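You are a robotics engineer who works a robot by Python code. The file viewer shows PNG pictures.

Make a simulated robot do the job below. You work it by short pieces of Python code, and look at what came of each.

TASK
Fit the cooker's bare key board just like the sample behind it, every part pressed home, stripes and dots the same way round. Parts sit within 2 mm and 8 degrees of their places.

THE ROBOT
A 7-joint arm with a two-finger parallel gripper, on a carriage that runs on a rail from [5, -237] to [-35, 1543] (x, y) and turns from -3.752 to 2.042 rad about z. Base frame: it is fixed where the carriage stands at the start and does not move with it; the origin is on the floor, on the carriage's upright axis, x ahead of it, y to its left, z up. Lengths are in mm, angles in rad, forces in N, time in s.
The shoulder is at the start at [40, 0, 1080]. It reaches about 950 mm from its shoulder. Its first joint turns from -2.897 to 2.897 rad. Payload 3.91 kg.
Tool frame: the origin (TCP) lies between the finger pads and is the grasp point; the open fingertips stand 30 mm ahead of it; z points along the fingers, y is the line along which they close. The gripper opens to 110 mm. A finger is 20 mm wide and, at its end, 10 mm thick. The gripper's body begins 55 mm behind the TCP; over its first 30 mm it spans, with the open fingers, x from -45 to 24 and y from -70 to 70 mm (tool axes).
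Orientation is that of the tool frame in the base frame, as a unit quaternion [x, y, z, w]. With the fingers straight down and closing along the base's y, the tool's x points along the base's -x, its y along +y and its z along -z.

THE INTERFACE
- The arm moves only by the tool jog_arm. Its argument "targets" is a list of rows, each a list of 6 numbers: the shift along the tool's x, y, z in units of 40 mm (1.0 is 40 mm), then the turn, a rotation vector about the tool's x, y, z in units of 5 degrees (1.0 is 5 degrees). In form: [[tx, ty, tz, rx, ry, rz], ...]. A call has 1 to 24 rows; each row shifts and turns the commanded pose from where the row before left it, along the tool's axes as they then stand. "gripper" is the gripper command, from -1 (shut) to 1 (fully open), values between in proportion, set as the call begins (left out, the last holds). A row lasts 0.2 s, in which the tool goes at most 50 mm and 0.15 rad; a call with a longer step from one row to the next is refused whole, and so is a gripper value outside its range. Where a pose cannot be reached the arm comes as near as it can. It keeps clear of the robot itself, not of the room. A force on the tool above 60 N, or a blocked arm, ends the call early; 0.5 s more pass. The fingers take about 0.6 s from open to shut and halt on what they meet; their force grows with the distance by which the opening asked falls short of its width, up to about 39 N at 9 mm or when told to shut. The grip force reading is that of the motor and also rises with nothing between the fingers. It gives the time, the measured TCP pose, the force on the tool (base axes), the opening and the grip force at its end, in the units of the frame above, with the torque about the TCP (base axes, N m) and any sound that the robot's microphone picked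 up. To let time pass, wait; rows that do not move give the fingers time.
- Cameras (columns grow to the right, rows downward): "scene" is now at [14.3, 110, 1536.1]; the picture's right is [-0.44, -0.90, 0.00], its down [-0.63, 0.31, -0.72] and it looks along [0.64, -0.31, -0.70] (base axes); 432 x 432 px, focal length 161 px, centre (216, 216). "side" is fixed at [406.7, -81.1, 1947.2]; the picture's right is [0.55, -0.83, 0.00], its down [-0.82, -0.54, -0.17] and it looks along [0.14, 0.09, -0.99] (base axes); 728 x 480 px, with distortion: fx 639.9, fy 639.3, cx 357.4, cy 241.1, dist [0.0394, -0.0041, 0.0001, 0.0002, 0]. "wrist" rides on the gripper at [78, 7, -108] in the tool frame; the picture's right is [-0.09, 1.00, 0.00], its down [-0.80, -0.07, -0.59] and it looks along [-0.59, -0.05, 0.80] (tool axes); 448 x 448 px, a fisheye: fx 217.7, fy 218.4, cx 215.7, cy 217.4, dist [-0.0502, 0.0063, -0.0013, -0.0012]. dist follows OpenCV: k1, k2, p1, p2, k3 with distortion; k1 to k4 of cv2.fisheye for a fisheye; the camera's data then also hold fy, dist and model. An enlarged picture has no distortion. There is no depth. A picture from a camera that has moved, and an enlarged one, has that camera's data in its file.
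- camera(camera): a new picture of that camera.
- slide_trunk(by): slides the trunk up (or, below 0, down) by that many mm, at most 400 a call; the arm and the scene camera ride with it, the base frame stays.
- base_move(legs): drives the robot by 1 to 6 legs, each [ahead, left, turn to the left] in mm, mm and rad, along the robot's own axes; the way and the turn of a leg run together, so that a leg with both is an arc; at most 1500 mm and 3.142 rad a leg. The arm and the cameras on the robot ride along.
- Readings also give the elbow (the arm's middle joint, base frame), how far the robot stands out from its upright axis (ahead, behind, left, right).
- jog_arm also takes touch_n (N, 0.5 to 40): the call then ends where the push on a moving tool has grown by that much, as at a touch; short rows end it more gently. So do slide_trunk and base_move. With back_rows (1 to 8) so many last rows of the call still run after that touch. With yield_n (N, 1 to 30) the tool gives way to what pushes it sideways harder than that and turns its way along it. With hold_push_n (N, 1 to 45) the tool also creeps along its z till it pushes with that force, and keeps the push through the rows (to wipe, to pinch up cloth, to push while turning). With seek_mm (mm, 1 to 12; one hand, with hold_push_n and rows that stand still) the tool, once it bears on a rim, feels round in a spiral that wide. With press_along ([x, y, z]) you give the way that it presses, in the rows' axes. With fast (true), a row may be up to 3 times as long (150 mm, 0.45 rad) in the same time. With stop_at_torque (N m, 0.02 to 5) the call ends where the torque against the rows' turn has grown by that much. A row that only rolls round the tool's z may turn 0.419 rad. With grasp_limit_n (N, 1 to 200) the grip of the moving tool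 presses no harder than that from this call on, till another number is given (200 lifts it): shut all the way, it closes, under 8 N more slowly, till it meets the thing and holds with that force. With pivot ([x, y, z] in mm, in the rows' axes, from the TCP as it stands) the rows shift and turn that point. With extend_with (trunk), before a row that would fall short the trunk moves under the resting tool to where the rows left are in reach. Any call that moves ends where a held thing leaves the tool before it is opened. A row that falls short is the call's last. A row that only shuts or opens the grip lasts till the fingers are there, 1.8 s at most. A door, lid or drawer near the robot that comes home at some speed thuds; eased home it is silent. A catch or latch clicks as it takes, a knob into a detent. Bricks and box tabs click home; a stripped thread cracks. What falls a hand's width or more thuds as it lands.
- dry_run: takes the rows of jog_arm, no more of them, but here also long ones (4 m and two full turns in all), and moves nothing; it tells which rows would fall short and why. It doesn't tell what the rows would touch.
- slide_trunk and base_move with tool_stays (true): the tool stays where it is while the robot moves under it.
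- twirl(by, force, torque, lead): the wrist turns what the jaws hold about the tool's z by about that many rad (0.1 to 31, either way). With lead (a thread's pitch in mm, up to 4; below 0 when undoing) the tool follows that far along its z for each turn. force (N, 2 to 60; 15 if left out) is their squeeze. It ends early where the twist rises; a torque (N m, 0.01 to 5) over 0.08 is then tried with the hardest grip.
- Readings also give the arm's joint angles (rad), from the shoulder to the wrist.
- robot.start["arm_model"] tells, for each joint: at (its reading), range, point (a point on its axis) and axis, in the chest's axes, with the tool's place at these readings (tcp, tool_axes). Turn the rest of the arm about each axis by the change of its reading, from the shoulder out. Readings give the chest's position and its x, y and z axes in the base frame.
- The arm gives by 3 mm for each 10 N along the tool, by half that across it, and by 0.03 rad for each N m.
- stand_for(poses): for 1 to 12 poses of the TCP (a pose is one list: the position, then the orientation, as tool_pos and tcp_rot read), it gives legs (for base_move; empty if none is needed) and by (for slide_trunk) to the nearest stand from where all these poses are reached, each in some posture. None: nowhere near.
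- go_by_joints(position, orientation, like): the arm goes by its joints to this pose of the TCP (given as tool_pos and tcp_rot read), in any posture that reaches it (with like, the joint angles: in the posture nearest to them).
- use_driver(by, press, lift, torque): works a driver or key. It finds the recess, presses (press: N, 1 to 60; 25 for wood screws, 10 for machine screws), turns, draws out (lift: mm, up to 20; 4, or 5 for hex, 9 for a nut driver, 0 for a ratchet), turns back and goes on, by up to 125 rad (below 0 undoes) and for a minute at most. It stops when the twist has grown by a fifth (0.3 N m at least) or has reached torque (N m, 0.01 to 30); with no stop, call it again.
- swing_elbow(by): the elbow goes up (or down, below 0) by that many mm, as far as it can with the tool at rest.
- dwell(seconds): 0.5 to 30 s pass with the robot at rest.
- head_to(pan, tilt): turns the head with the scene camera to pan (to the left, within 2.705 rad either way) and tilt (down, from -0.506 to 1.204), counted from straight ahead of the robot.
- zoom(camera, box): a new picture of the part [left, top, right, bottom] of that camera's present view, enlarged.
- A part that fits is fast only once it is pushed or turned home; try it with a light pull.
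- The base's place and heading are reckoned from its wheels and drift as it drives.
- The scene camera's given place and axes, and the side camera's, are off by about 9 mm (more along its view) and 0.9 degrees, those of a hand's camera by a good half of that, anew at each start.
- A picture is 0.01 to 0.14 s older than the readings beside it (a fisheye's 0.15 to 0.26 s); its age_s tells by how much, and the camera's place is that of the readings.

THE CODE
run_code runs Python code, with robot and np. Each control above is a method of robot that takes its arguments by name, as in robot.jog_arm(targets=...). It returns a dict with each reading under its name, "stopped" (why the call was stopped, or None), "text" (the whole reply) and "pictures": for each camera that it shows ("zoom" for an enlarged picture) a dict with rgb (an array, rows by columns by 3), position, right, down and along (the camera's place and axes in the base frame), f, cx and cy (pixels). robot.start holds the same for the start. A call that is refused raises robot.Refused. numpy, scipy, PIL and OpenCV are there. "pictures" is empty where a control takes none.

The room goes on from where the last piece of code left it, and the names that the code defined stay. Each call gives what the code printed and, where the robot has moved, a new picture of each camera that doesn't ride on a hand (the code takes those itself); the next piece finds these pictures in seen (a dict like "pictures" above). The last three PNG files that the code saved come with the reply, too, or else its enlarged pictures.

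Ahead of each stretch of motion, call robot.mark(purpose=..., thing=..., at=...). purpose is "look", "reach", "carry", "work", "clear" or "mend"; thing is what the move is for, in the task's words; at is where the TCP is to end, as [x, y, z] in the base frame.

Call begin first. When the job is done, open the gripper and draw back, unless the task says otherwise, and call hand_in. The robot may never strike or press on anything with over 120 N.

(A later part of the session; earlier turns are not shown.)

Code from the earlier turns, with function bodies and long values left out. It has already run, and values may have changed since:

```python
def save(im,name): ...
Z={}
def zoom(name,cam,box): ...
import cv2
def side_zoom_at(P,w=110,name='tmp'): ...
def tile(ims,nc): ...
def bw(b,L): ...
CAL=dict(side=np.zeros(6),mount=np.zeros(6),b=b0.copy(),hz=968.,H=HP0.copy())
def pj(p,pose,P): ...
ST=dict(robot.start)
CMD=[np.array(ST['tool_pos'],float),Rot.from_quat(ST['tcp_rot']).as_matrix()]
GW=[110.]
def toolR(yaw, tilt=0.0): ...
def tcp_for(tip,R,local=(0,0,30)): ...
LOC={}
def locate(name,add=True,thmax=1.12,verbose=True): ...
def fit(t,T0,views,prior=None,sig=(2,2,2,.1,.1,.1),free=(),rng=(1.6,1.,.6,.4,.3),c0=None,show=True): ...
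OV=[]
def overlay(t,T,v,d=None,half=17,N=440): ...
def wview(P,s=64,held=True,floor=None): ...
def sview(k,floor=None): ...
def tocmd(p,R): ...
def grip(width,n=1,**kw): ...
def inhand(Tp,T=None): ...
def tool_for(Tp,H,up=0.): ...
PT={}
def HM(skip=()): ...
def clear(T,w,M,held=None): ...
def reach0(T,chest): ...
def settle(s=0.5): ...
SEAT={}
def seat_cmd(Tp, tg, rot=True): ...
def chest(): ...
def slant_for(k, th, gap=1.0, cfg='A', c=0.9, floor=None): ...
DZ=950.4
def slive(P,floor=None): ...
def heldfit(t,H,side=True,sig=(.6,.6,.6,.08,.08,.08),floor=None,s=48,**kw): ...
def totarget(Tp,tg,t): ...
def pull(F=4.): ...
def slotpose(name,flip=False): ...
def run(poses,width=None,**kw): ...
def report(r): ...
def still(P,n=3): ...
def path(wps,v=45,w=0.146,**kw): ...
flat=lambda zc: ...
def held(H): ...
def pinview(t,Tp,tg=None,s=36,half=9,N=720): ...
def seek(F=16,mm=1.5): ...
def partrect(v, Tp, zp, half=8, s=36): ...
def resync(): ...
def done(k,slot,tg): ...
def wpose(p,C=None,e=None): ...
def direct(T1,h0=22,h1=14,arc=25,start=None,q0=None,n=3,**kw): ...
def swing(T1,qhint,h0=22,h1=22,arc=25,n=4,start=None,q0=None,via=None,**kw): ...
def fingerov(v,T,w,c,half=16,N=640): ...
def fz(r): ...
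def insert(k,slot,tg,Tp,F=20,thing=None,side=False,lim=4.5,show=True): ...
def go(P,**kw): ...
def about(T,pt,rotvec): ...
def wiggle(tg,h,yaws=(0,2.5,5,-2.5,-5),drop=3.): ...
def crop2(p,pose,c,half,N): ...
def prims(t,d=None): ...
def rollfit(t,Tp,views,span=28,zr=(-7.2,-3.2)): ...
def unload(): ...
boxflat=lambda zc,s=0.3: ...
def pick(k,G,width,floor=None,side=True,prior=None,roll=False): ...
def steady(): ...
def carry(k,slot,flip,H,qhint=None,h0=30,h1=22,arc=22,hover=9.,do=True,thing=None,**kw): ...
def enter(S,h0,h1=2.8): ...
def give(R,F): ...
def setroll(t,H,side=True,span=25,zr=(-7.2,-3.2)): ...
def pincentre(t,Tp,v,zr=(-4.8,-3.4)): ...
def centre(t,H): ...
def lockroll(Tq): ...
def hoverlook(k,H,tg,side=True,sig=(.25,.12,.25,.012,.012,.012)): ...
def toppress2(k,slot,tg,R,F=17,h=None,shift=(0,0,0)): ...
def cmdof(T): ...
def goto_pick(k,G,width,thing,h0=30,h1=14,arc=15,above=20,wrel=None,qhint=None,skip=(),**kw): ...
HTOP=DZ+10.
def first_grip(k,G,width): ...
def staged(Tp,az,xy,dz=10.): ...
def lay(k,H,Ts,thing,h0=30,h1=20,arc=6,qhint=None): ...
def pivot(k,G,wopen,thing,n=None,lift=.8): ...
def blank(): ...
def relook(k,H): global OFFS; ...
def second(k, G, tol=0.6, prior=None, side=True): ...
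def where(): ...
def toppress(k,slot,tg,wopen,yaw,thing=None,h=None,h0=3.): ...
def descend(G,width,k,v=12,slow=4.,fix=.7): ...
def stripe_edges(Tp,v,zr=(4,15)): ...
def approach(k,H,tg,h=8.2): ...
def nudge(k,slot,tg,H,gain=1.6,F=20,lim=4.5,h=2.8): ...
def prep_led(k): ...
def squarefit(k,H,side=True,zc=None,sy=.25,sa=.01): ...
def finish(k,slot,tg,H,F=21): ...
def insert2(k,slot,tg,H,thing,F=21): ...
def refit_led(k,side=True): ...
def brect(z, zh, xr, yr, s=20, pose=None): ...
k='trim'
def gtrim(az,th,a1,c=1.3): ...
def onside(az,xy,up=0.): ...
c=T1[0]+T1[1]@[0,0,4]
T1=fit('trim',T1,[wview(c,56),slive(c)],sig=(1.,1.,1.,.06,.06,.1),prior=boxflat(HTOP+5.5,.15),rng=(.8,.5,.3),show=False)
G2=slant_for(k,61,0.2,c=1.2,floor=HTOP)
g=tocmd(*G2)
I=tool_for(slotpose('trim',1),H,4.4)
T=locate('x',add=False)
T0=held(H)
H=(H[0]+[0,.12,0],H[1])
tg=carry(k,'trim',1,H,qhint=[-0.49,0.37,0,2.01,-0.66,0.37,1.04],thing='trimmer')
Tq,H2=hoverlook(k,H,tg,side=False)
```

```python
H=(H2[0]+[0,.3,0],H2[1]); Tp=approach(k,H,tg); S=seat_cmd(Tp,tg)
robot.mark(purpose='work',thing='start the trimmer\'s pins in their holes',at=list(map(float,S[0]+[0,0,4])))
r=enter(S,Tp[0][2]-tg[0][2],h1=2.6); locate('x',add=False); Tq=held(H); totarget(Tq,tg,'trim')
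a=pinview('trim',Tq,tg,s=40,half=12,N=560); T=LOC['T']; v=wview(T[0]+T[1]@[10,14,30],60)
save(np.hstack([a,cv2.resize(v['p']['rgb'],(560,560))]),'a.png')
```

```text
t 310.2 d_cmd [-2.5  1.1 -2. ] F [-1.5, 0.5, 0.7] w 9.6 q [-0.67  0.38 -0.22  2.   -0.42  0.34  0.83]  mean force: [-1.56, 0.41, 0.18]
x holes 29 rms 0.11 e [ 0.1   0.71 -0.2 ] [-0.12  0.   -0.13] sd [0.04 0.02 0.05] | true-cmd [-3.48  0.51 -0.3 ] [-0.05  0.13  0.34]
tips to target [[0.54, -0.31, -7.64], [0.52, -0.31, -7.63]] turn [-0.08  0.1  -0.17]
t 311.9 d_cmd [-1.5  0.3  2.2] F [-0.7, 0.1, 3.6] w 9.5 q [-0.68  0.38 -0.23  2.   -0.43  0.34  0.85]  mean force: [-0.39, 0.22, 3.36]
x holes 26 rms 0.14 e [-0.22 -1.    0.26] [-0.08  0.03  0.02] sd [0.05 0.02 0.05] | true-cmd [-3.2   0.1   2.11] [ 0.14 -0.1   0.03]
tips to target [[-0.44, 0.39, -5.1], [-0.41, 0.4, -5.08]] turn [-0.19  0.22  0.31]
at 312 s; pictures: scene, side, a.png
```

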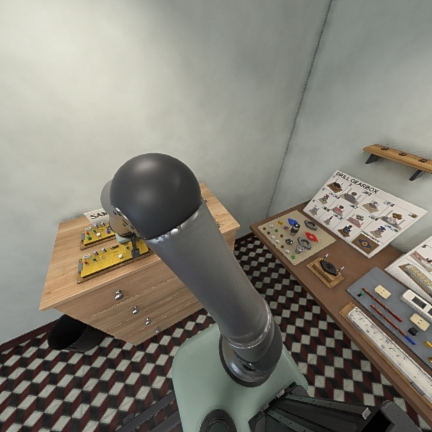

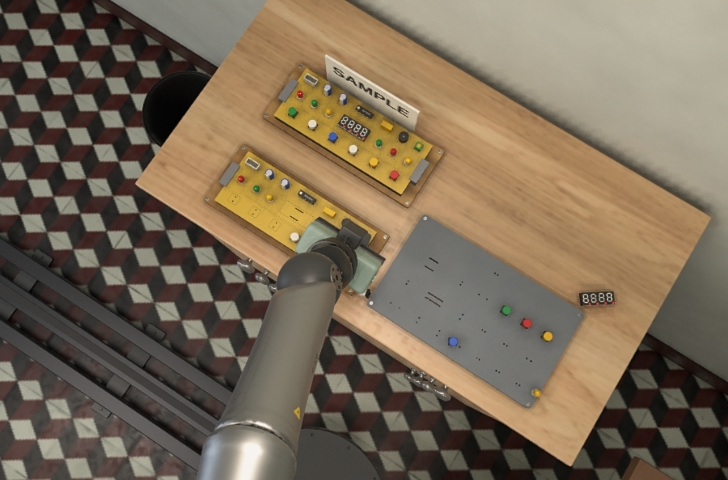

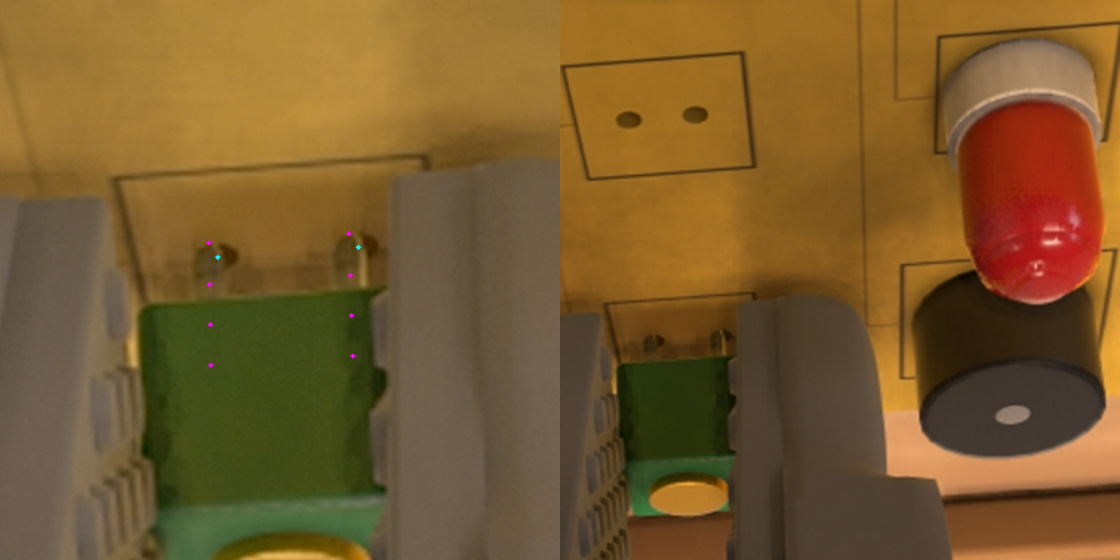

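```python
v=wview(T[0]+T[1]@[10,-14,30],44); 
im=cv2.resize(g(v['p']['rgb']) if 0 else (255*(v['p']['rgb']/255.)**.7).astype(np.uint8),(896,896),interpolation=cv2.INTER_CUBIC)
for hh,col in((0,(0,255,255)),(2,(0,255,0)),(4,(255,0,255))):
    for X,Y in((18,-116),(18,-120),(10,-116),(0,-116),(-18,-116)):
        P=bw(CAL['b'],(X,Y))[0]+[0,0,hh]; uv=pj(v['p'],v['pose'],P)[0]*2; cv2.circle(im,(int(uv[0]),int(uv[1])),3,col,-1)
v2=wview(bw(CAL['b'],(-18,-118))[0],44); im2=cv2.resize((255*(v2['p']['rgb']/255.)**.7).astype(np.uint8),(896,896),interpolation=cv2.INTER_CUBIC)
for hh,col in((0,(0,255,255)),(2,(0,255,0)),(4,(255,0,255))):
    for X,Y in((-18,-116),(-18,-120),(-10,-116)):
        P=bw(CAL['b'],(X,Y))[0]+[0,0,hh]; uv=pj(v2['p'],v2['pose'],P)[0]*2; cv2.circle(im2,(int(uv[0]),int(uv[1])),3,col,-1)
save(np.hstack([im,im2]),'a.png')
```

```text
at 312 s; pictures: a.png
```

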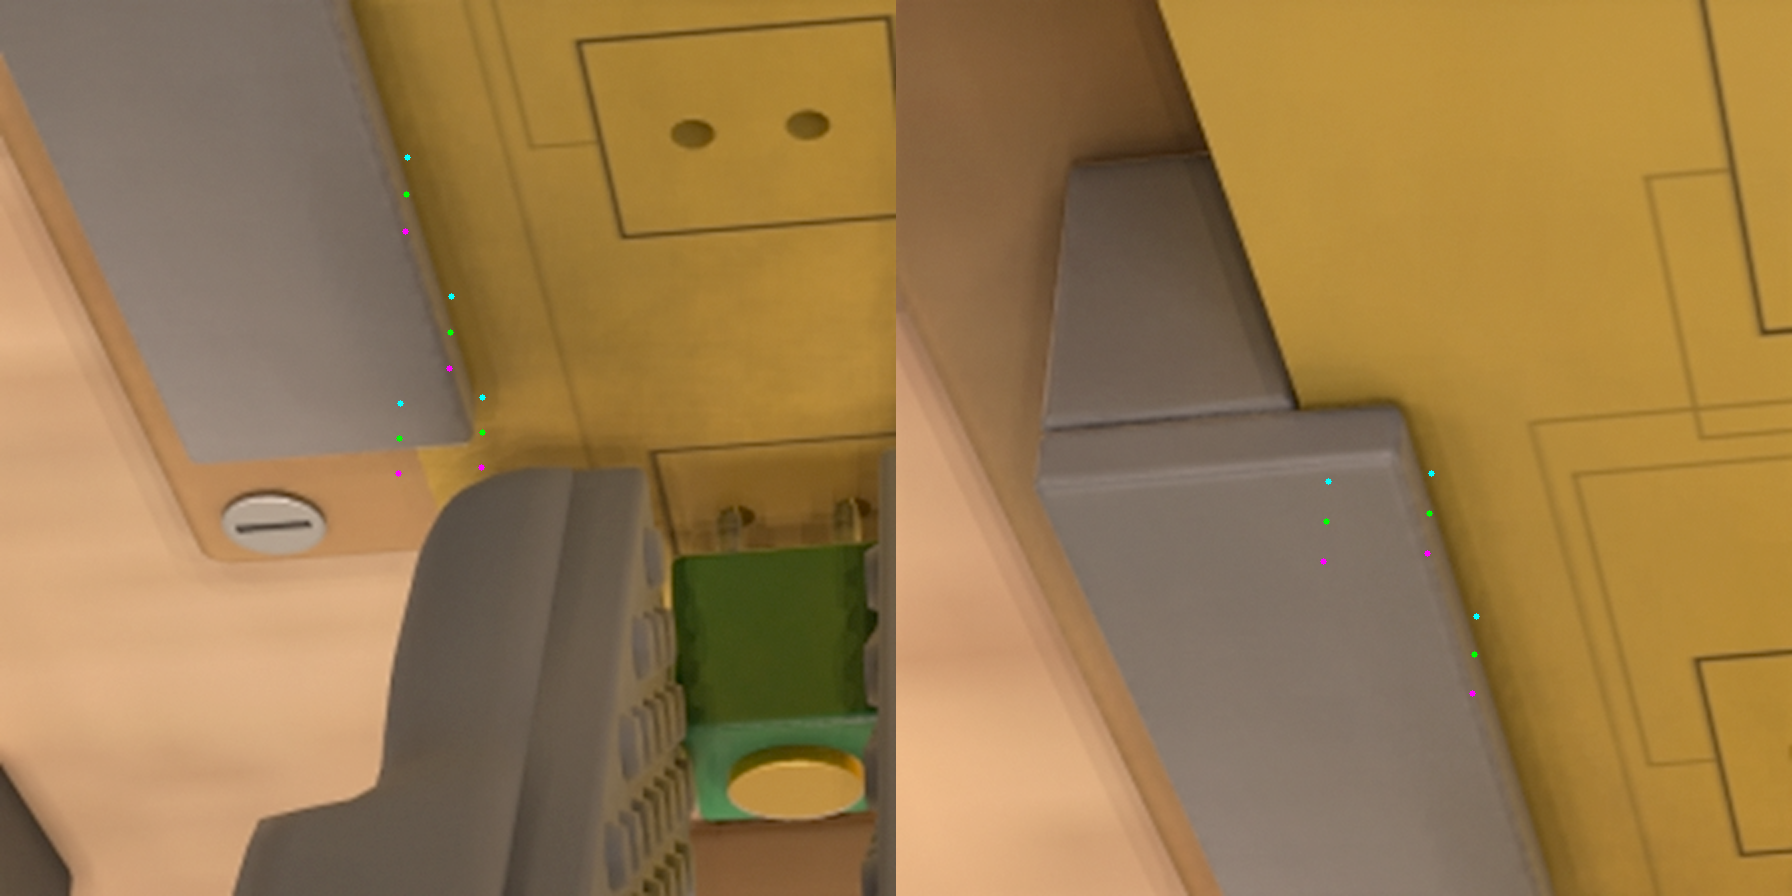

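```python
S=SEAT['S']; S=(S[0]+[-.4,.5,0],S[1]); SEAT['S']=S
robot.mark(purpose='work',thing='press the trimmer home',at=list(map(float,S[0])))
print(finish(k,'trim',tg,H,F=19))
```

```text
t 313.0 d_cmd [-2.1 -0.1  8.3] F [-4.9, -1.2, 19.8] w 9.5 q [-0.7   0.39 -0.24  2.   -0.44  0.33  0.86]  
x holes 26 rms 0.12 e [ 0.58  0.84 -0.09] [-0.04  0.05 -0.03] sd [0.05 0.02 0.05] | true-cmd [-3.82 -0.06  8.7 ] [-0.09 -0.39 -0.  ]
tips to target [[-0.42, 0.21, -2.49], [-0.39, 0.21, -2.49]] turn [0.04 0.52 0.34]
False
at 313 s; pictures: scene, side, a.png
```

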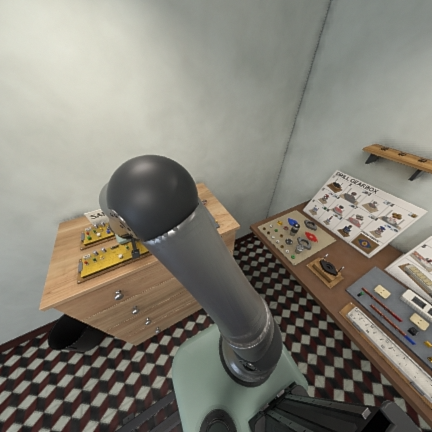

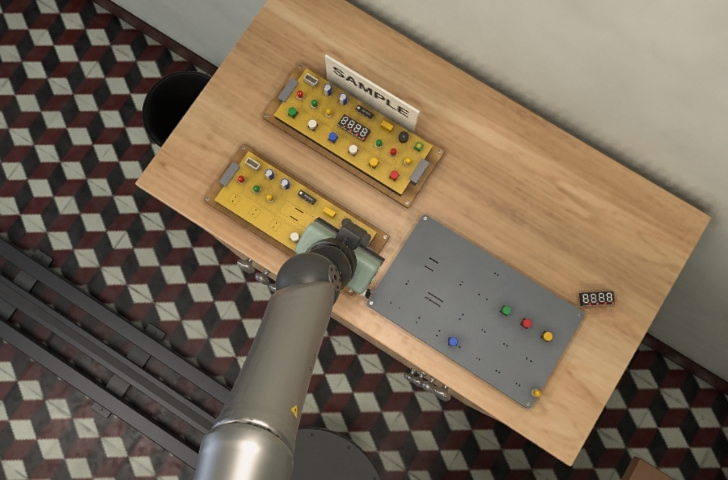

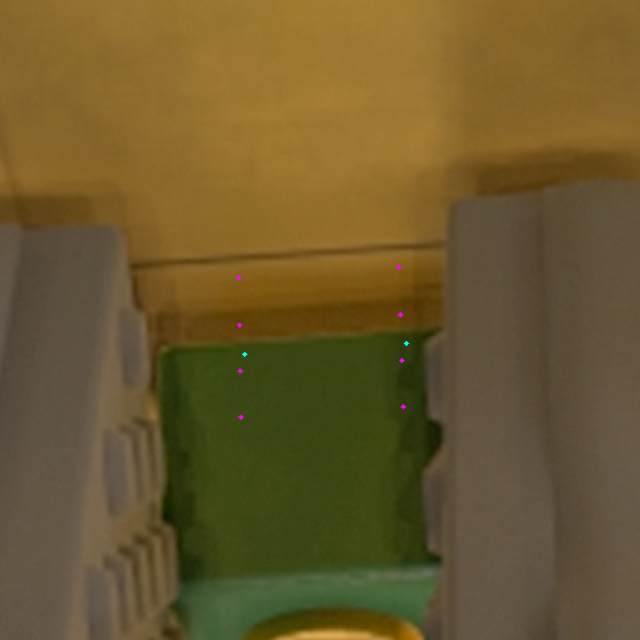

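```python
ST['mean force']=np.array([-4.9,-1.2,19.8])
R=toppress(k,'trim',tg,15,1.25,thing='trimmer',h=11.)
v=wview(tg[0]+[0,0,8],70); save(cv2.resize((255*(v['p']['rgb']/255.)**.7).astype(np.uint8),(600,600)),'a.png')
```

```text
t 313.5 d_cmd [0.5 0.3 0.8] F [3.2, 2.7, 3.6] w 9.5 q [-0.69  0.39 -0.24  2.   -0.44  0.33  0.85]  
{'fing': (-3.4, 0.0), 'body': (67.7, 0.0), 'motor': (82.0, 0.0), 'cam': (111.4, 0.0), 'wrist': (113.4, 0.0)}
t 316.0 d_cmd [-1.9 -0.2 -0. ] F [0.7, -0.3, 0.3] w 14.7 q [-0.35  0.55  0.06  1.57 -0.03  1.03  0.39]  
t 317.3 d_cmd [-2.   0.2 -0.9] F [-0.4, 0.4, 0.0] w 0.1 q [-0.35  0.56  0.06  1.57 -0.03  1.01  0.39]  mean force: [-0.34, -0.35, -0.24]
x holes 31 rms 0.11 e [-1.68  0.24  0.48] [-0.06  0.03  0.06] sd [0.07 0.03 0.03] | true-cmd [-2.88  0.14  0.21] [0.18 0.08 0.24]
tip over seat top [-1.52 -0.27  6.21]
at 318 s; pictures: scene, side, a.png
```

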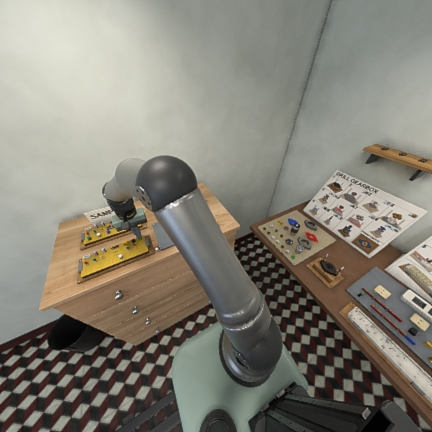

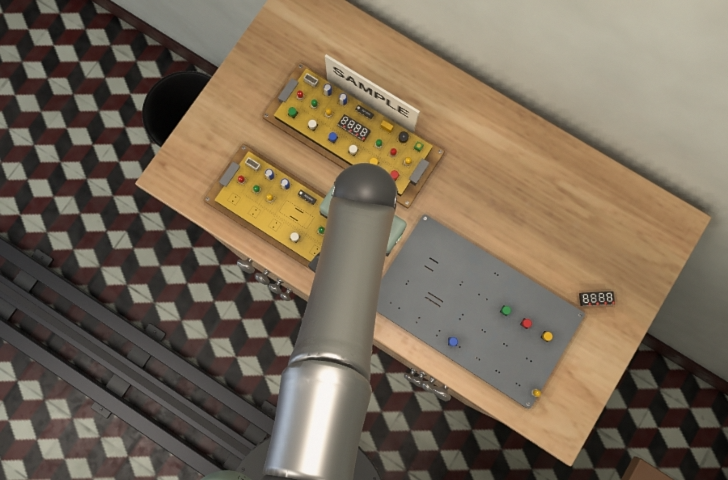

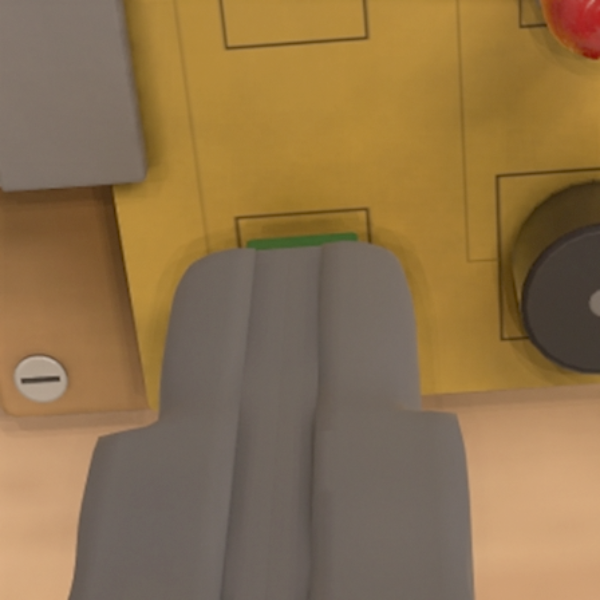

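```python
ok=toppress2(k,'trim',tg,R,F=19,h=11.); print(ok); locate('x',add=False); print(LOC['T'][0]+LOC['T'][1]@[0,0,30]-tg[0]); blank()
```

```text
t 319.4 d_cmd [-2.  -0.2  6.2] F [-2.3, -0.8, 16.6] w 0.1 q [-0.35  0.57  0.05  1.57 -0.04  1.    0.4 ]  heard: snap
True
x holes 31 rms 0.12 e [0.2  1.56 0.26] [-0.11  0.21  0.  ] sd [0.07 0.03 0.03] | true-cmd [-2.63  0.5   7.46] [0.03 0.15 0.01]
[ 0.22  0.28 11.03]
at 319 s; pictures: scene, side, a.png
```

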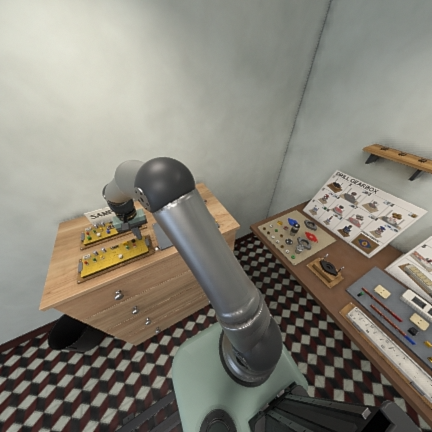

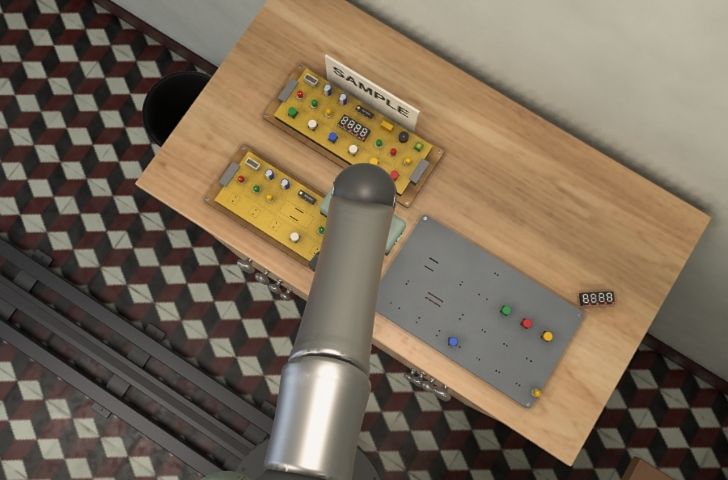

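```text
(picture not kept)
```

```python
k='disp'; print(prims('disp')); print(prims('ic')); print(PT[k])
z=side_zoom_at(PT[k][0]+[0,0,5],w=70,name='n_dispb'); Z['n_disp']=z; v=sview('n_disp')
T1=fit('disp',PT[k],[v],prior=lambda T:[T[1][0,2]/.005,T[1][1,2]/.005,(T[0][2]-PT[k][0][2])/.5],sig=(3,3,2,.1,.1,.1),rng=(3,1.6,1.,.6,.4),show=False)
o=overlay('disp',T1,v,half=32,N=560)
zs=zoom('samp_d','side',[325,108,385,148])
ws=wview(slotpose('disp')[0],90)
save(np.hstack([o,cv2.resize(zs['rgb'],(680,560))[:, :680],cv2.resize(ws['p']['rgb'],(560,560))]),'a.png')
```

```text
[('box', 9.9, 24.96, 0.0, 8.5)]
[('box', 4.3, 14.96, 3.75, 7.95)]
(array([ 680.46, -339.79,  955.87]), array([[ 0.8, -0.6,  0. ],
       [ 0.6,  0.8,  0. ],
       [ 0. ,  0. ,  1. ]]))
fit disp pos [ 680.86 -340.    955.81] axis [ 0. -0.  1.] x [ 0.8   0.61 -0.  ] moved [ 0.41 -0.22 -0.05] [0.07 0.13 0.28] sd [0.14 0.14 0.48] [0.26 0.26 0.17] {}
at 319 s; pictures: a.png
```

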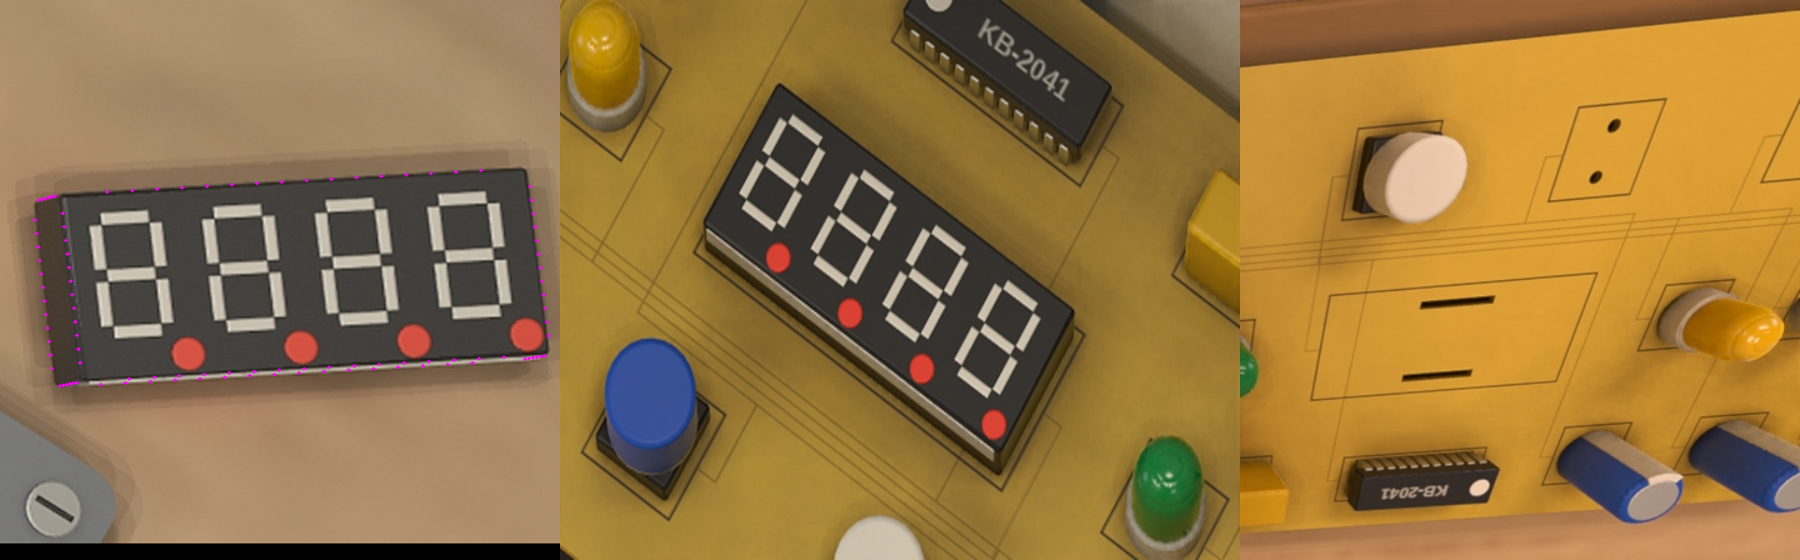

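```python
PT[k]=T1; yaw=np.degrees(np.arctan2(T1[1][1,0],T1[1][0,0])); Rg=toolR(yaw); G=(tcp_for(T1[0]+[0,0,2.4],Rg),Rg); print(yaw,clear(G,59,HM([k])),reach0(G,chest()))
pre=cmdof((G[0]+[0,0,20],G[1])); robot.mark(purpose='reach',thing='display',at=list(map(float,G[0])))
P=direct(pre,h0=38,h1=14,arc=12,v1=2,acc=9); n=next(i for i,T_ in enumerate(P) if T_[0][2]>CMD[0][2]+28)+1
run(P[:n]); go(P[n:],width=59); settle(); locate('x',add=False)
vs=[wview(T1[0]+[0,0,5],110),sview('n_disp')]
T1=fit('disp',T1,vs,prior=lambda T:[T[1][0,2]/.01,T[1][1,2]/.005],sig=(1,1,1,.1,.1,.1),rng=(1.,.6,.4),show=False); PT[k]=T1
save(np.hstack([overlay('disp',T1,v,half=32,N=800) for v in vs]),'a.png')
```

```text
37.27465023798054 {'fing': -2.2, 'body': 82.8, 'motor': 95.8, 'cam': 135.8, 'wrist': 127.8} (array([ 0.22,  0.85,  0.  ,  1.14, -0.  ,  1.15, -0.87]), np.float64(3.5712552912236993e-12))
direct 14 err 0.0 max step [0.08 0.05 0.01 0.07 0.01 0.04 0.14] end [ 0.28  0.84  0.12  1.11 -0.1   1.2  -0.81]
t 320.5 d_cmd [-2.4 -0.7 -2.2] F [0.6, 0.3, 0.4] w 0.1 q [-0.3   0.53  0.06  1.54 -0.03  1.07  0.31]  
rows 14 clear {'fing': (18.0, 10.7), 'body': (99.3, 10.7), 'motor': (116.0, 10.7), 'cam': (155.5, 7.0), 'wrist': (148.0, 10.7)}
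t 323.4 d_cmd [-1.8  1.5 -3.3] F [0.8, 0.4, -0.8] w 58.6 q [ 0.28  0.83  0.12  1.13 -0.09  1.19 -0.82]  mean force: [0.37, -0.29, 0.42]
x holes 21 rms 0.08 e [-2.1   0.76  0.56] [-0.03 -0.03  0.06] sd [0.17 0.14 0.17] | true-cmd [-2.08  0.97 -1.54] [ 0.14 -0.03  0.1 ]
fit disp pos [ 680.86 -339.98  955.83] axis [ 0. -0.  1.] x [ 0.8   0.61 -0.  ] moved [0.01 0.02 0.02] [0.07 0.08 0.07] sd [0.06 0.05 0.14] [0.24 0.35 0.14] {}
at 324 s; pictures: scene, side, a.png
```

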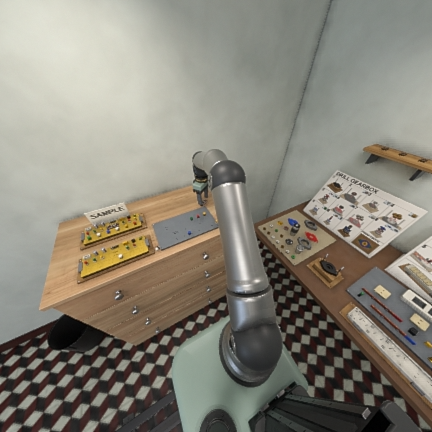

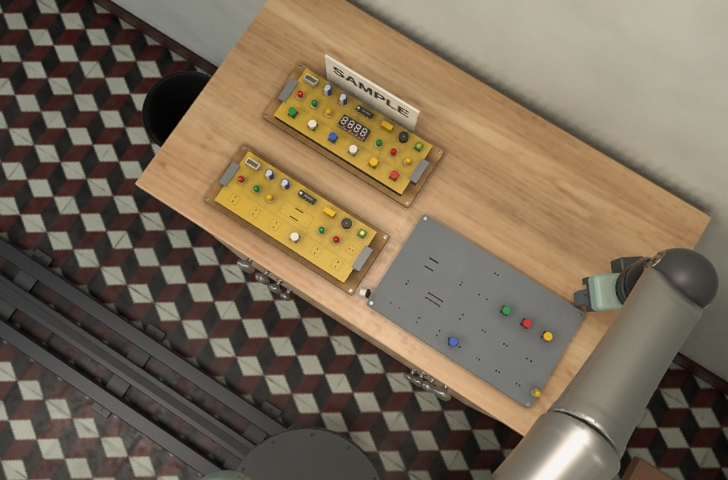

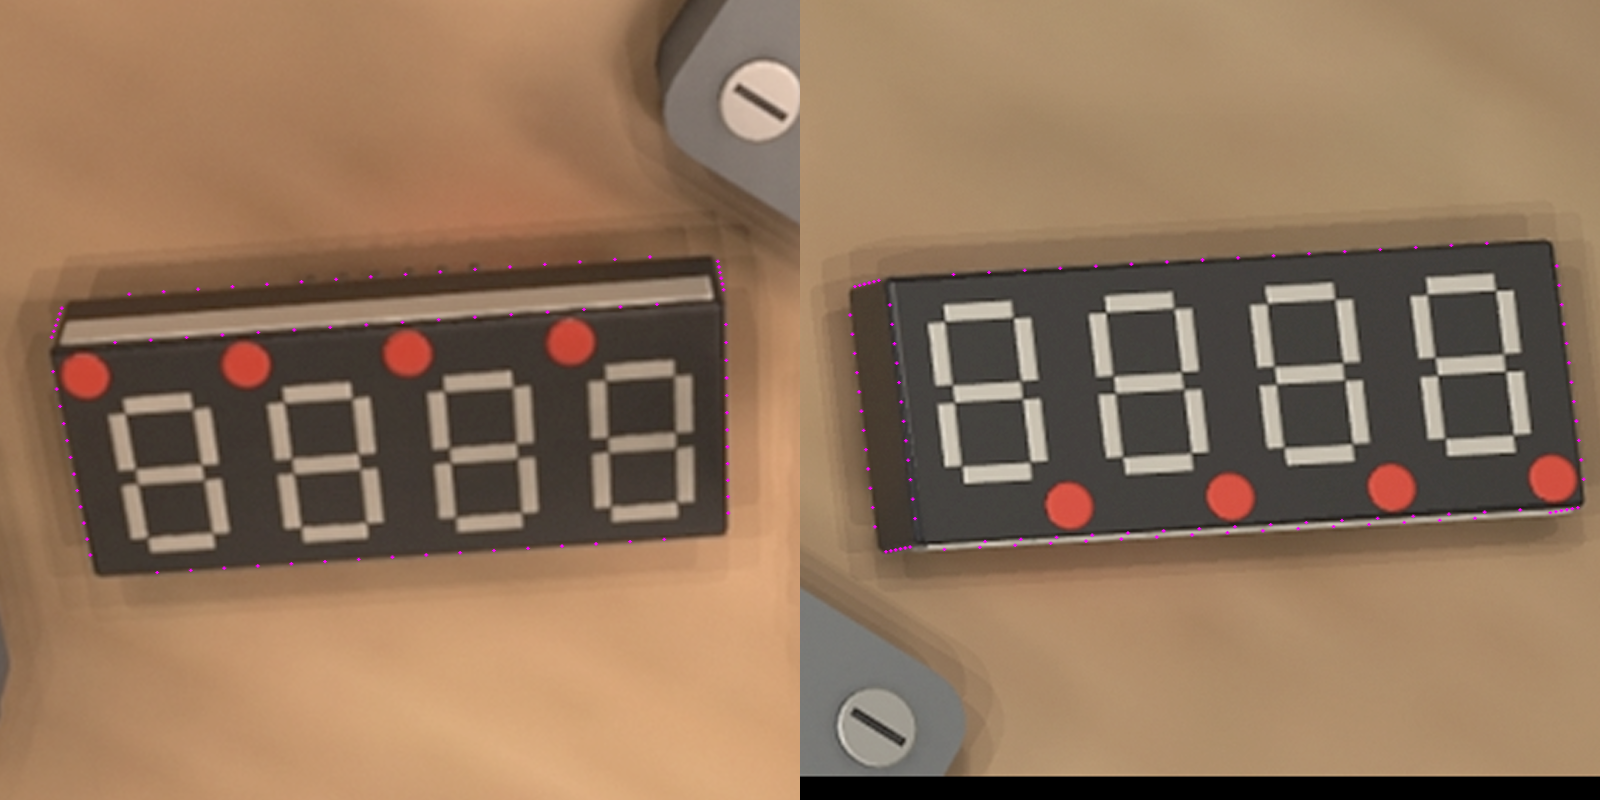

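```python
yaw=np.degrees(np.arctan2(T1[1][1,0],T1[1][0,0])); Rg=toolR(yaw); M=HM([k])
for dx in (0,2,3,4,5):
    G=(tcp_for(T1[0]+T1[1]@[dx,0,0]+[0,0,2.4],Rg),Rg); print(dx,[clear(G,w,M)['fing'] for w in (55,57,59)])
v=vs[0]; Tp=(np.r_[T1[0][:2],HTOP]+T1[1]@[0,30,0],T1[1]); im=partrect(v,Tp,0,half=16,s=20); save(im,'a.png')
```

```text
0 [-2.1, -2.1, -2.1]
2 [7.9, -2.1, -2.1]
3 [7.9, 7.9, -2.1]
4 [7.9, 7.9, 7.9]
5 [7.9, 7.9, 7.9]
at 324 s; pictures: a.png
```

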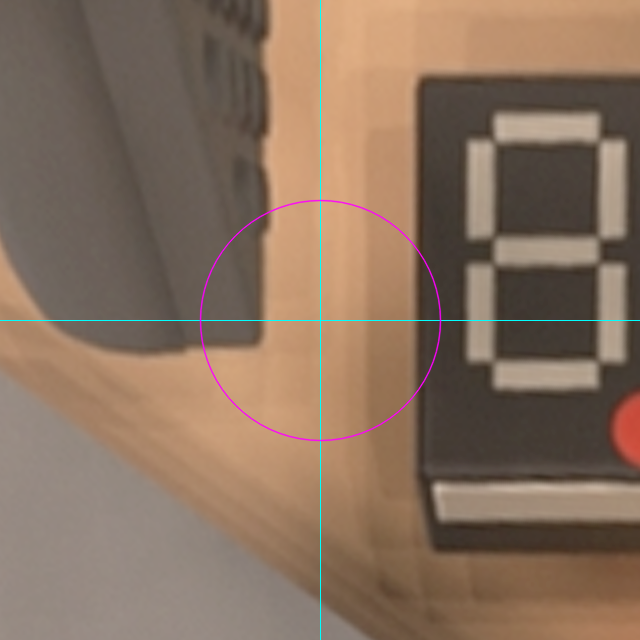

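```python
G=(tcp_for(T1[0]+T1[1]@[4.5,0,0]+[0,0,2.4],Rg),Rg); robot.mark(purpose='reach',thing='display',at=list(map(float,G[0])))
r=descend(G,GW[0],k); assert not r['stopped']
grip(0,n=2); T=locate('x',add=False); print('vs plan',T[0]-G[0]); H=inhand(PT[k]); print(H[0]); H=(H[0]*[1,0,1],H[1]); T0=held(H)
Tq,H=heldfit('disp',H,side=False,s=130,show=False,prior=lambda Q:[(Q[0][2]-T1[0][2])/.2,Q[1][0,2]/.01,Q[1][1,2]/.01],sig=(.5,.5,.5,.02,.02,.02),rng=(1.,.6,.4))
v=wview(Tq[0]+[0,0,4],130); save(overlay('disp',Tq,v,half=34,N=900),'a.png')
tg=carry(k,'disp',0,H,do=False,h0=26)
```

```text
clear at grasp {'fing': 7.9, 'body': 82.9, 'motor': 95.9, 'cam': 135.9, 'wrist': 127.9}
t 325.6 d_cmd [-0.6  2.4 -1.9] F [0.1, 0.4, -0.4] w 58.6 q [ 0.27  0.86  0.12  1.13 -0.09  1.16 -0.81]  
x holes 18 rms 0.08 e [-1.    0.33 -0.76] [-0.07  0.04  0.1 ] sd [0.13 0.12 0.17] | true-cmd [-1.45  1.15 -1.01] [ 0.27 -0.08  0.13]
off plan [0.55 0.47 0.24]
t 326.4 d_cmd [-0.7  2.3 -1.7] F [0.6, 0.2, 0.6] w 48.8 q [ 0.27  0.86  0.11  1.13 -0.1   1.16 -0.81]  mean force: [-0.16, -0.1, 0.22]
x holes 18 rms 0.07 e [-0.81  1.06 -0.12] [-0.08  0.03  0.  ] sd [0.13 0.12 0.17] | true-cmd [-1.53  1.24 -0.71] [-0.15  0.13  0.11]
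vs plan [0.46 0.56 0.53]
[ 5.03 -0.09 32.95]
fit disp pos [ 681.05 -339.81  955.82] axis [-0. -0.  1.] x [0.8  0.61 0.  ] moved [ 0.22  0.1  -0.01] [ 0.01 -0.31  0.03] sd [0.13 0.13 0.17] [0.46 0.44 0.36] {}
in hand [ 4.78 -0.06 32.96] change [-0.25 -0.06  0.01] [ 0.18 -0.26 -0.03] corners along the part [3.01, 2.84]
direct 16 err 0.0 max step [0.08 0.05 0.01 0.07 0.01 0.02 0.13] end [-0.52  0.63  0.07  1.46 -0.05  1.06  0.58]
seat clear {'fing': 2.3, 'body': 67.0, 'motor': 82.8, 'cam': 144.9, 'wrist': 112.0}
{'fing': (11.6, 15.7), 'body': (76.3, 15.7), 'motor': (92.1, 15.7), 'cam': (140.6, 0.0), 'wrist': (121.3, 15.7), 'part': (9.1, 15.7)}
[[ 0.27  0.85  0.11  1.11 -0.09  1.19 -0.81]
 [ 0.11  0.67  0.1   1.33 -0.07  1.15 -0.51]
 [-0.18  0.55  0.09  1.49 -0.05  1.11  0.01]
 [-0.47  0.59  0.08  1.46 -0.05  1.11  0.49]]
at 326 s; pictures: scene, side, a.png
```

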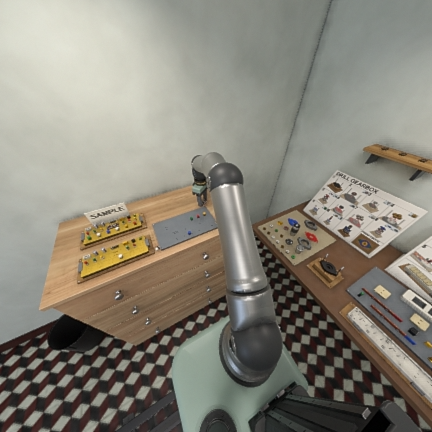

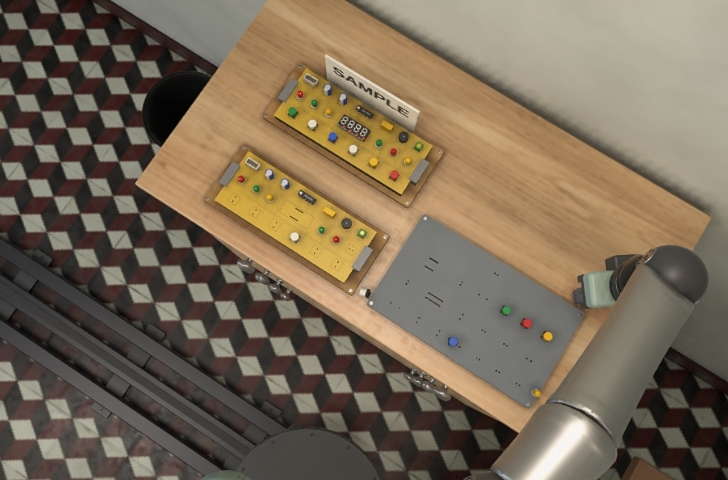

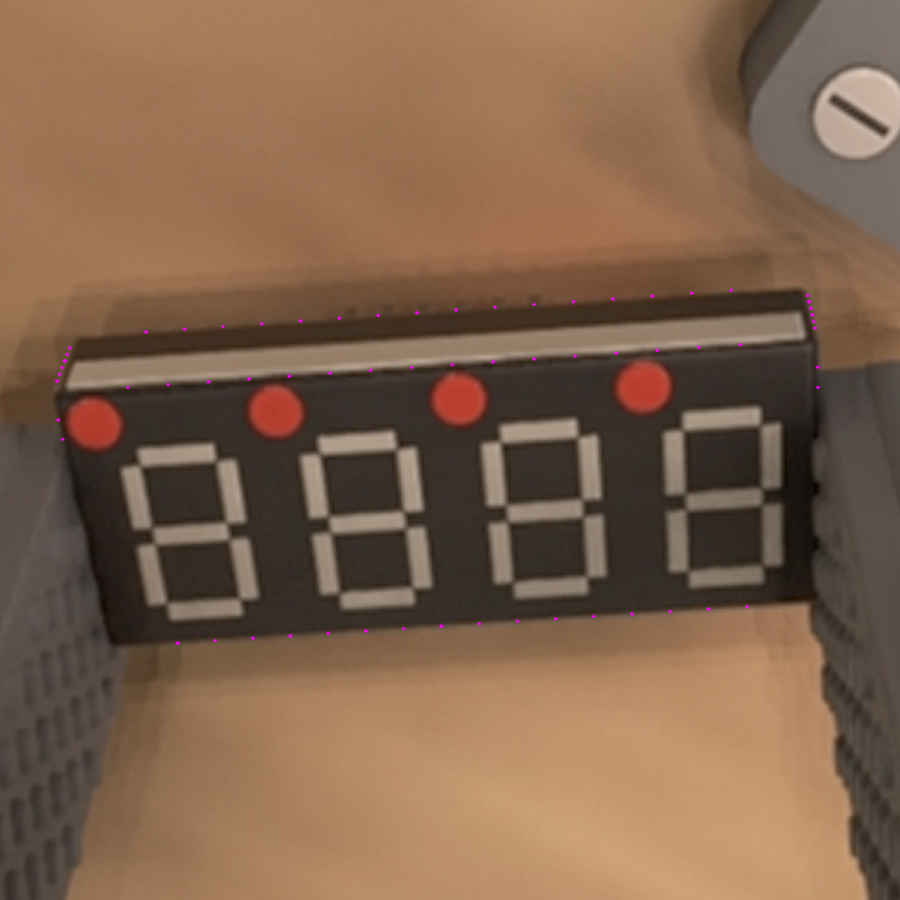

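```python
v=wview(Tq[0]+Tq[1]@[-8,0,-5],44); a=partrect(v,(Tq[0]+Tq[1]@[-7.6,0,0],Tq[1]),DZ-Tq[0][2],half=10,s=30)
b=partrect(ws,(tg[0]+tg[1]@[-7.6,0,0],tg[1]),0,half=10,s=30); c_=partrect(ws,(tg[0]+tg[1]@[7.6,0,0],tg[1]),0,half=10,s=30)
save(np.hstack([a,b,c_]),'a.png')
```

```text
at 326 s; pictures: a.png
```

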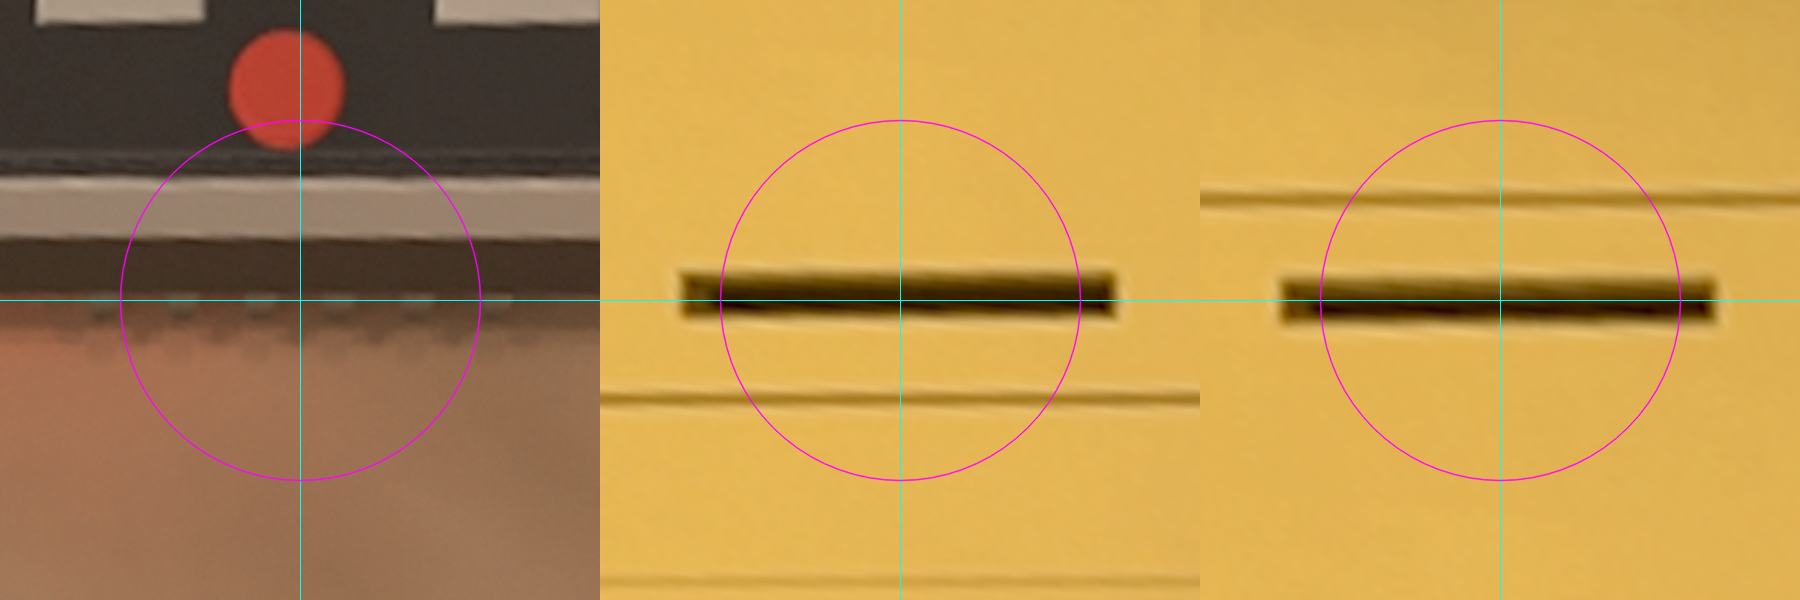

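```python
H=(H[0]+[.15,0,0],H[1])
tg=carry(k,'disp',0,H,h0=26,thing='display',hover=8.5)
locate('x',add=False); T0=held(H); totarget(T0,tg,'disp')
Tq,H2=heldfit('disp',H,side=False,s=130,show=False,sig=(.3,.3,.15,.006,.006,.01),rng=(.8,.5,.3)); totarget(Tq,tg,'disp')
v=wview(Tq[0]+[0,0,4],130); v2=wview(Tq[0]+Tq[1]@[-8,0,-5],44)
save(np.hstack([overlay('disp',Tq,v,half=34,N=600),partrect(v2,(Tq[0]+Tq[1]@[-7.5,0,0],Tq[1]),-5.5,half=10,s=30),partrect(v2,(tg[0]+tg[1]@[-7.5,0,0],tg[1]),0,half=10,s=30)]),'a.png')
```

```text
direct 16 err 0.0 max step [0.08 0.05 0.01 0.07 0.01 0.02 0.13] end [-0.52  0.63  0.07  1.46 -0.05  1.06  0.58]
seat clear {'fing': 2.2, 'body': 67.0, 'motor': 82.8, 'cam': 144.9, 'wrist': 112.0}
rows 19 clear {'fing': (11.1, 15.7), 'body': (75.8, 15.7), 'motor': (91.6, 15.7), 'cam': (140.6, 0.0), 'wrist': (120.8, 15.7), 'part': (8.6, 15.7)}
t 330.2 d_cmd [-1.   1.4  0.7] F [-0.2, 0.5, 0.2] w 48.8 q [-0.52  0.63  0.07  1.47 -0.05  1.06  0.58]  mean force: [-0.02, 0.12, -0.11]
x holes 23 rms 0.18 e [-0.6   0.76  0.55] [ 0.02 -0.02 -0.  ] sd [0.09 0.03 0.04] | true-cmd [-2.06  0.69  0.08] [-0.06 -0.09  0.35]
tips to target [[1.6, -0.52, -8.87]] turn [ 0.06  0.09 -0.35]
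fit disp pos [528.27 115.68 982.79] axis [-0.  0.  1.] x [1.   0.03 0.  ] moved [ 0.11 -0.01 -0.  ] [-0.02  0.    0.09] sd [0.09 0.13 0.14] [0.33 0.3  0.28] {}
in hand [ 4.81 -0.07 32.96] change [-0.11 -0.01  0.  ] [ 0.02  0.   -0.09] corners along the part [3.01, 2.84]
tips to target [[1.49, -0.51, -8.87]] turn [ 0.08  0.09 -0.44]
at 331 s; pictures: scene, side, a.png
```

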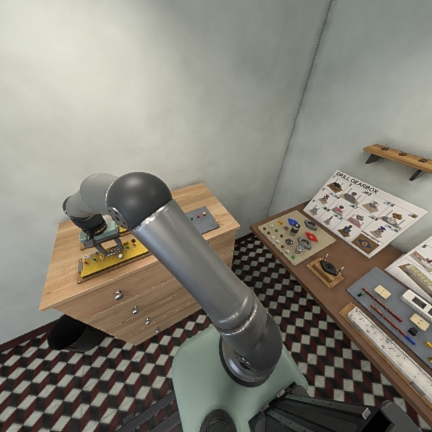

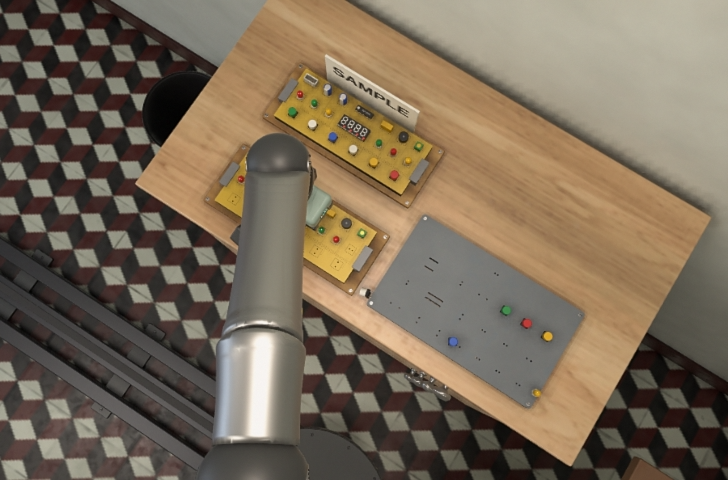

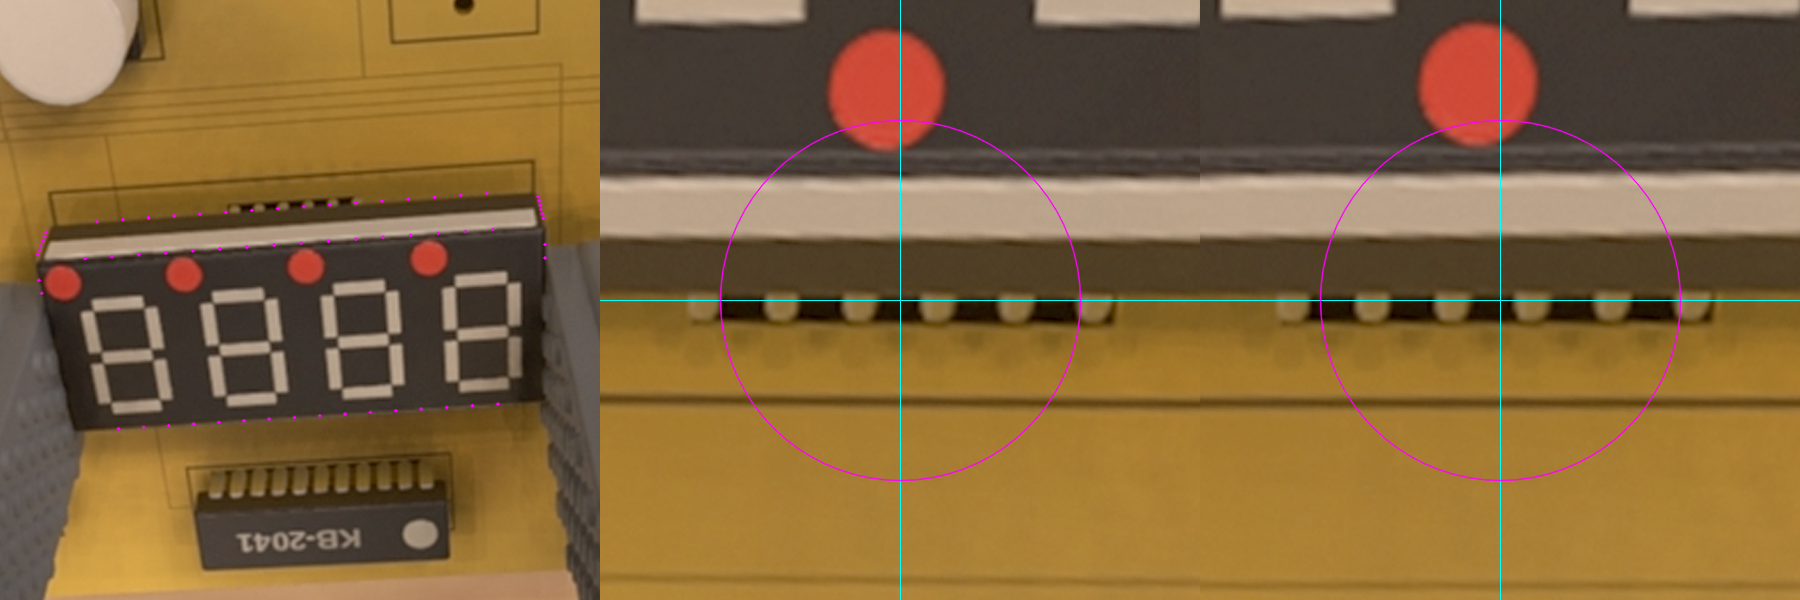

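```python
H=(H2[0]+[.05,0,0],H2[1]); Tp=approach(k,H,tg,h=7.3); S=seat_cmd(Tp,tg); SEAT['S']=S
robot.mark(purpose='work',thing='press the display home',at=list(map(float,S[0])))
r=run([(S[0]+[0,0,z],S[1]) for z in(7,6.2,5.2,4.0,2.6,2.6,2.6)]); locate('x',add=False); Tq=held(H); totarget(Tq,tg,'disp')
v=wview(Tq[0]+[0,0,4],130); save(overlay('disp',Tq,v,half=34,N=600),'a.png')
if Tq[0][2]-tg[0][2]<4.6 and fz(r)<9: print(finish(k,'disp',tg,H,F=24))
```

```text
t 331.6 d_cmd [-2.   1.8 -1.1] F [0.4, 0.0, -0.4] w 48.8 q [-0.52  0.63  0.07  1.46 -0.04  1.06  0.58]  mean force: [-0.21, 0.07, -0.46]
x holes 23 rms 0.12 e [0.62 0.57 0.3 ] [-0.07  0.04  0.07] sd [0.08 0.03 0.04] | true-cmd [-1.81  1.62  0.1 ] [-0.13 -0.17  0.3 ]
tips to target [[-0.29, -0.9, -7.31]] turn [0.08 0.07 0.05]
t 333.1 d_cmd [0.9 0.7 0.8] F [1.9, -0.2, 3.2] w 48.8 q [-0.52  0.64  0.07  1.47 -0.04  1.05  0.58]  mean force: [2.2, -0.35, 3.23]
x holes 23 rms 0.14 e [0.55 1.05 0.5 ] [-0.01  0.06  0.07] sd [0.08 0.03 0.03] | true-cmd [-1.57  0.97  2.08] [ 0.03 -0.01  0.23]
tips to target [[-0.15, 0.56, -4.59]] turn [-0.16 -0.15  0.07]
t 334.2 d_cmd [-1.1  0.9  8.8] F [1.1, 0.2, 18.1] w 48.8 q [-0.52  0.64  0.07  1.47 -0.04  1.04  0.58]  heard: snap
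t 335.1 d_cmd [-1.   0.8 -1.7] F [2.2, 3.7, -3.1] w 48.8 q [-0.52  0.64  0.07  1.48 -0.04  1.04  0.58]  mean force: [2.83, 3.39, -3.17]
x holes 23 rms 0.16 e [0.76 0.73 0.35] [-0.02  0.06  0.  ] sd [0.07 0.03 0.03] | true-cmd [-1.6   1.07 -1.68] [ 0.18 -0.05  0.26]
tips to target [[-0.14, 0.37, 0.13]] turn [-0.31 -0.12  0.03]
True
at 335 s; pictures: scene, side, a.png
```

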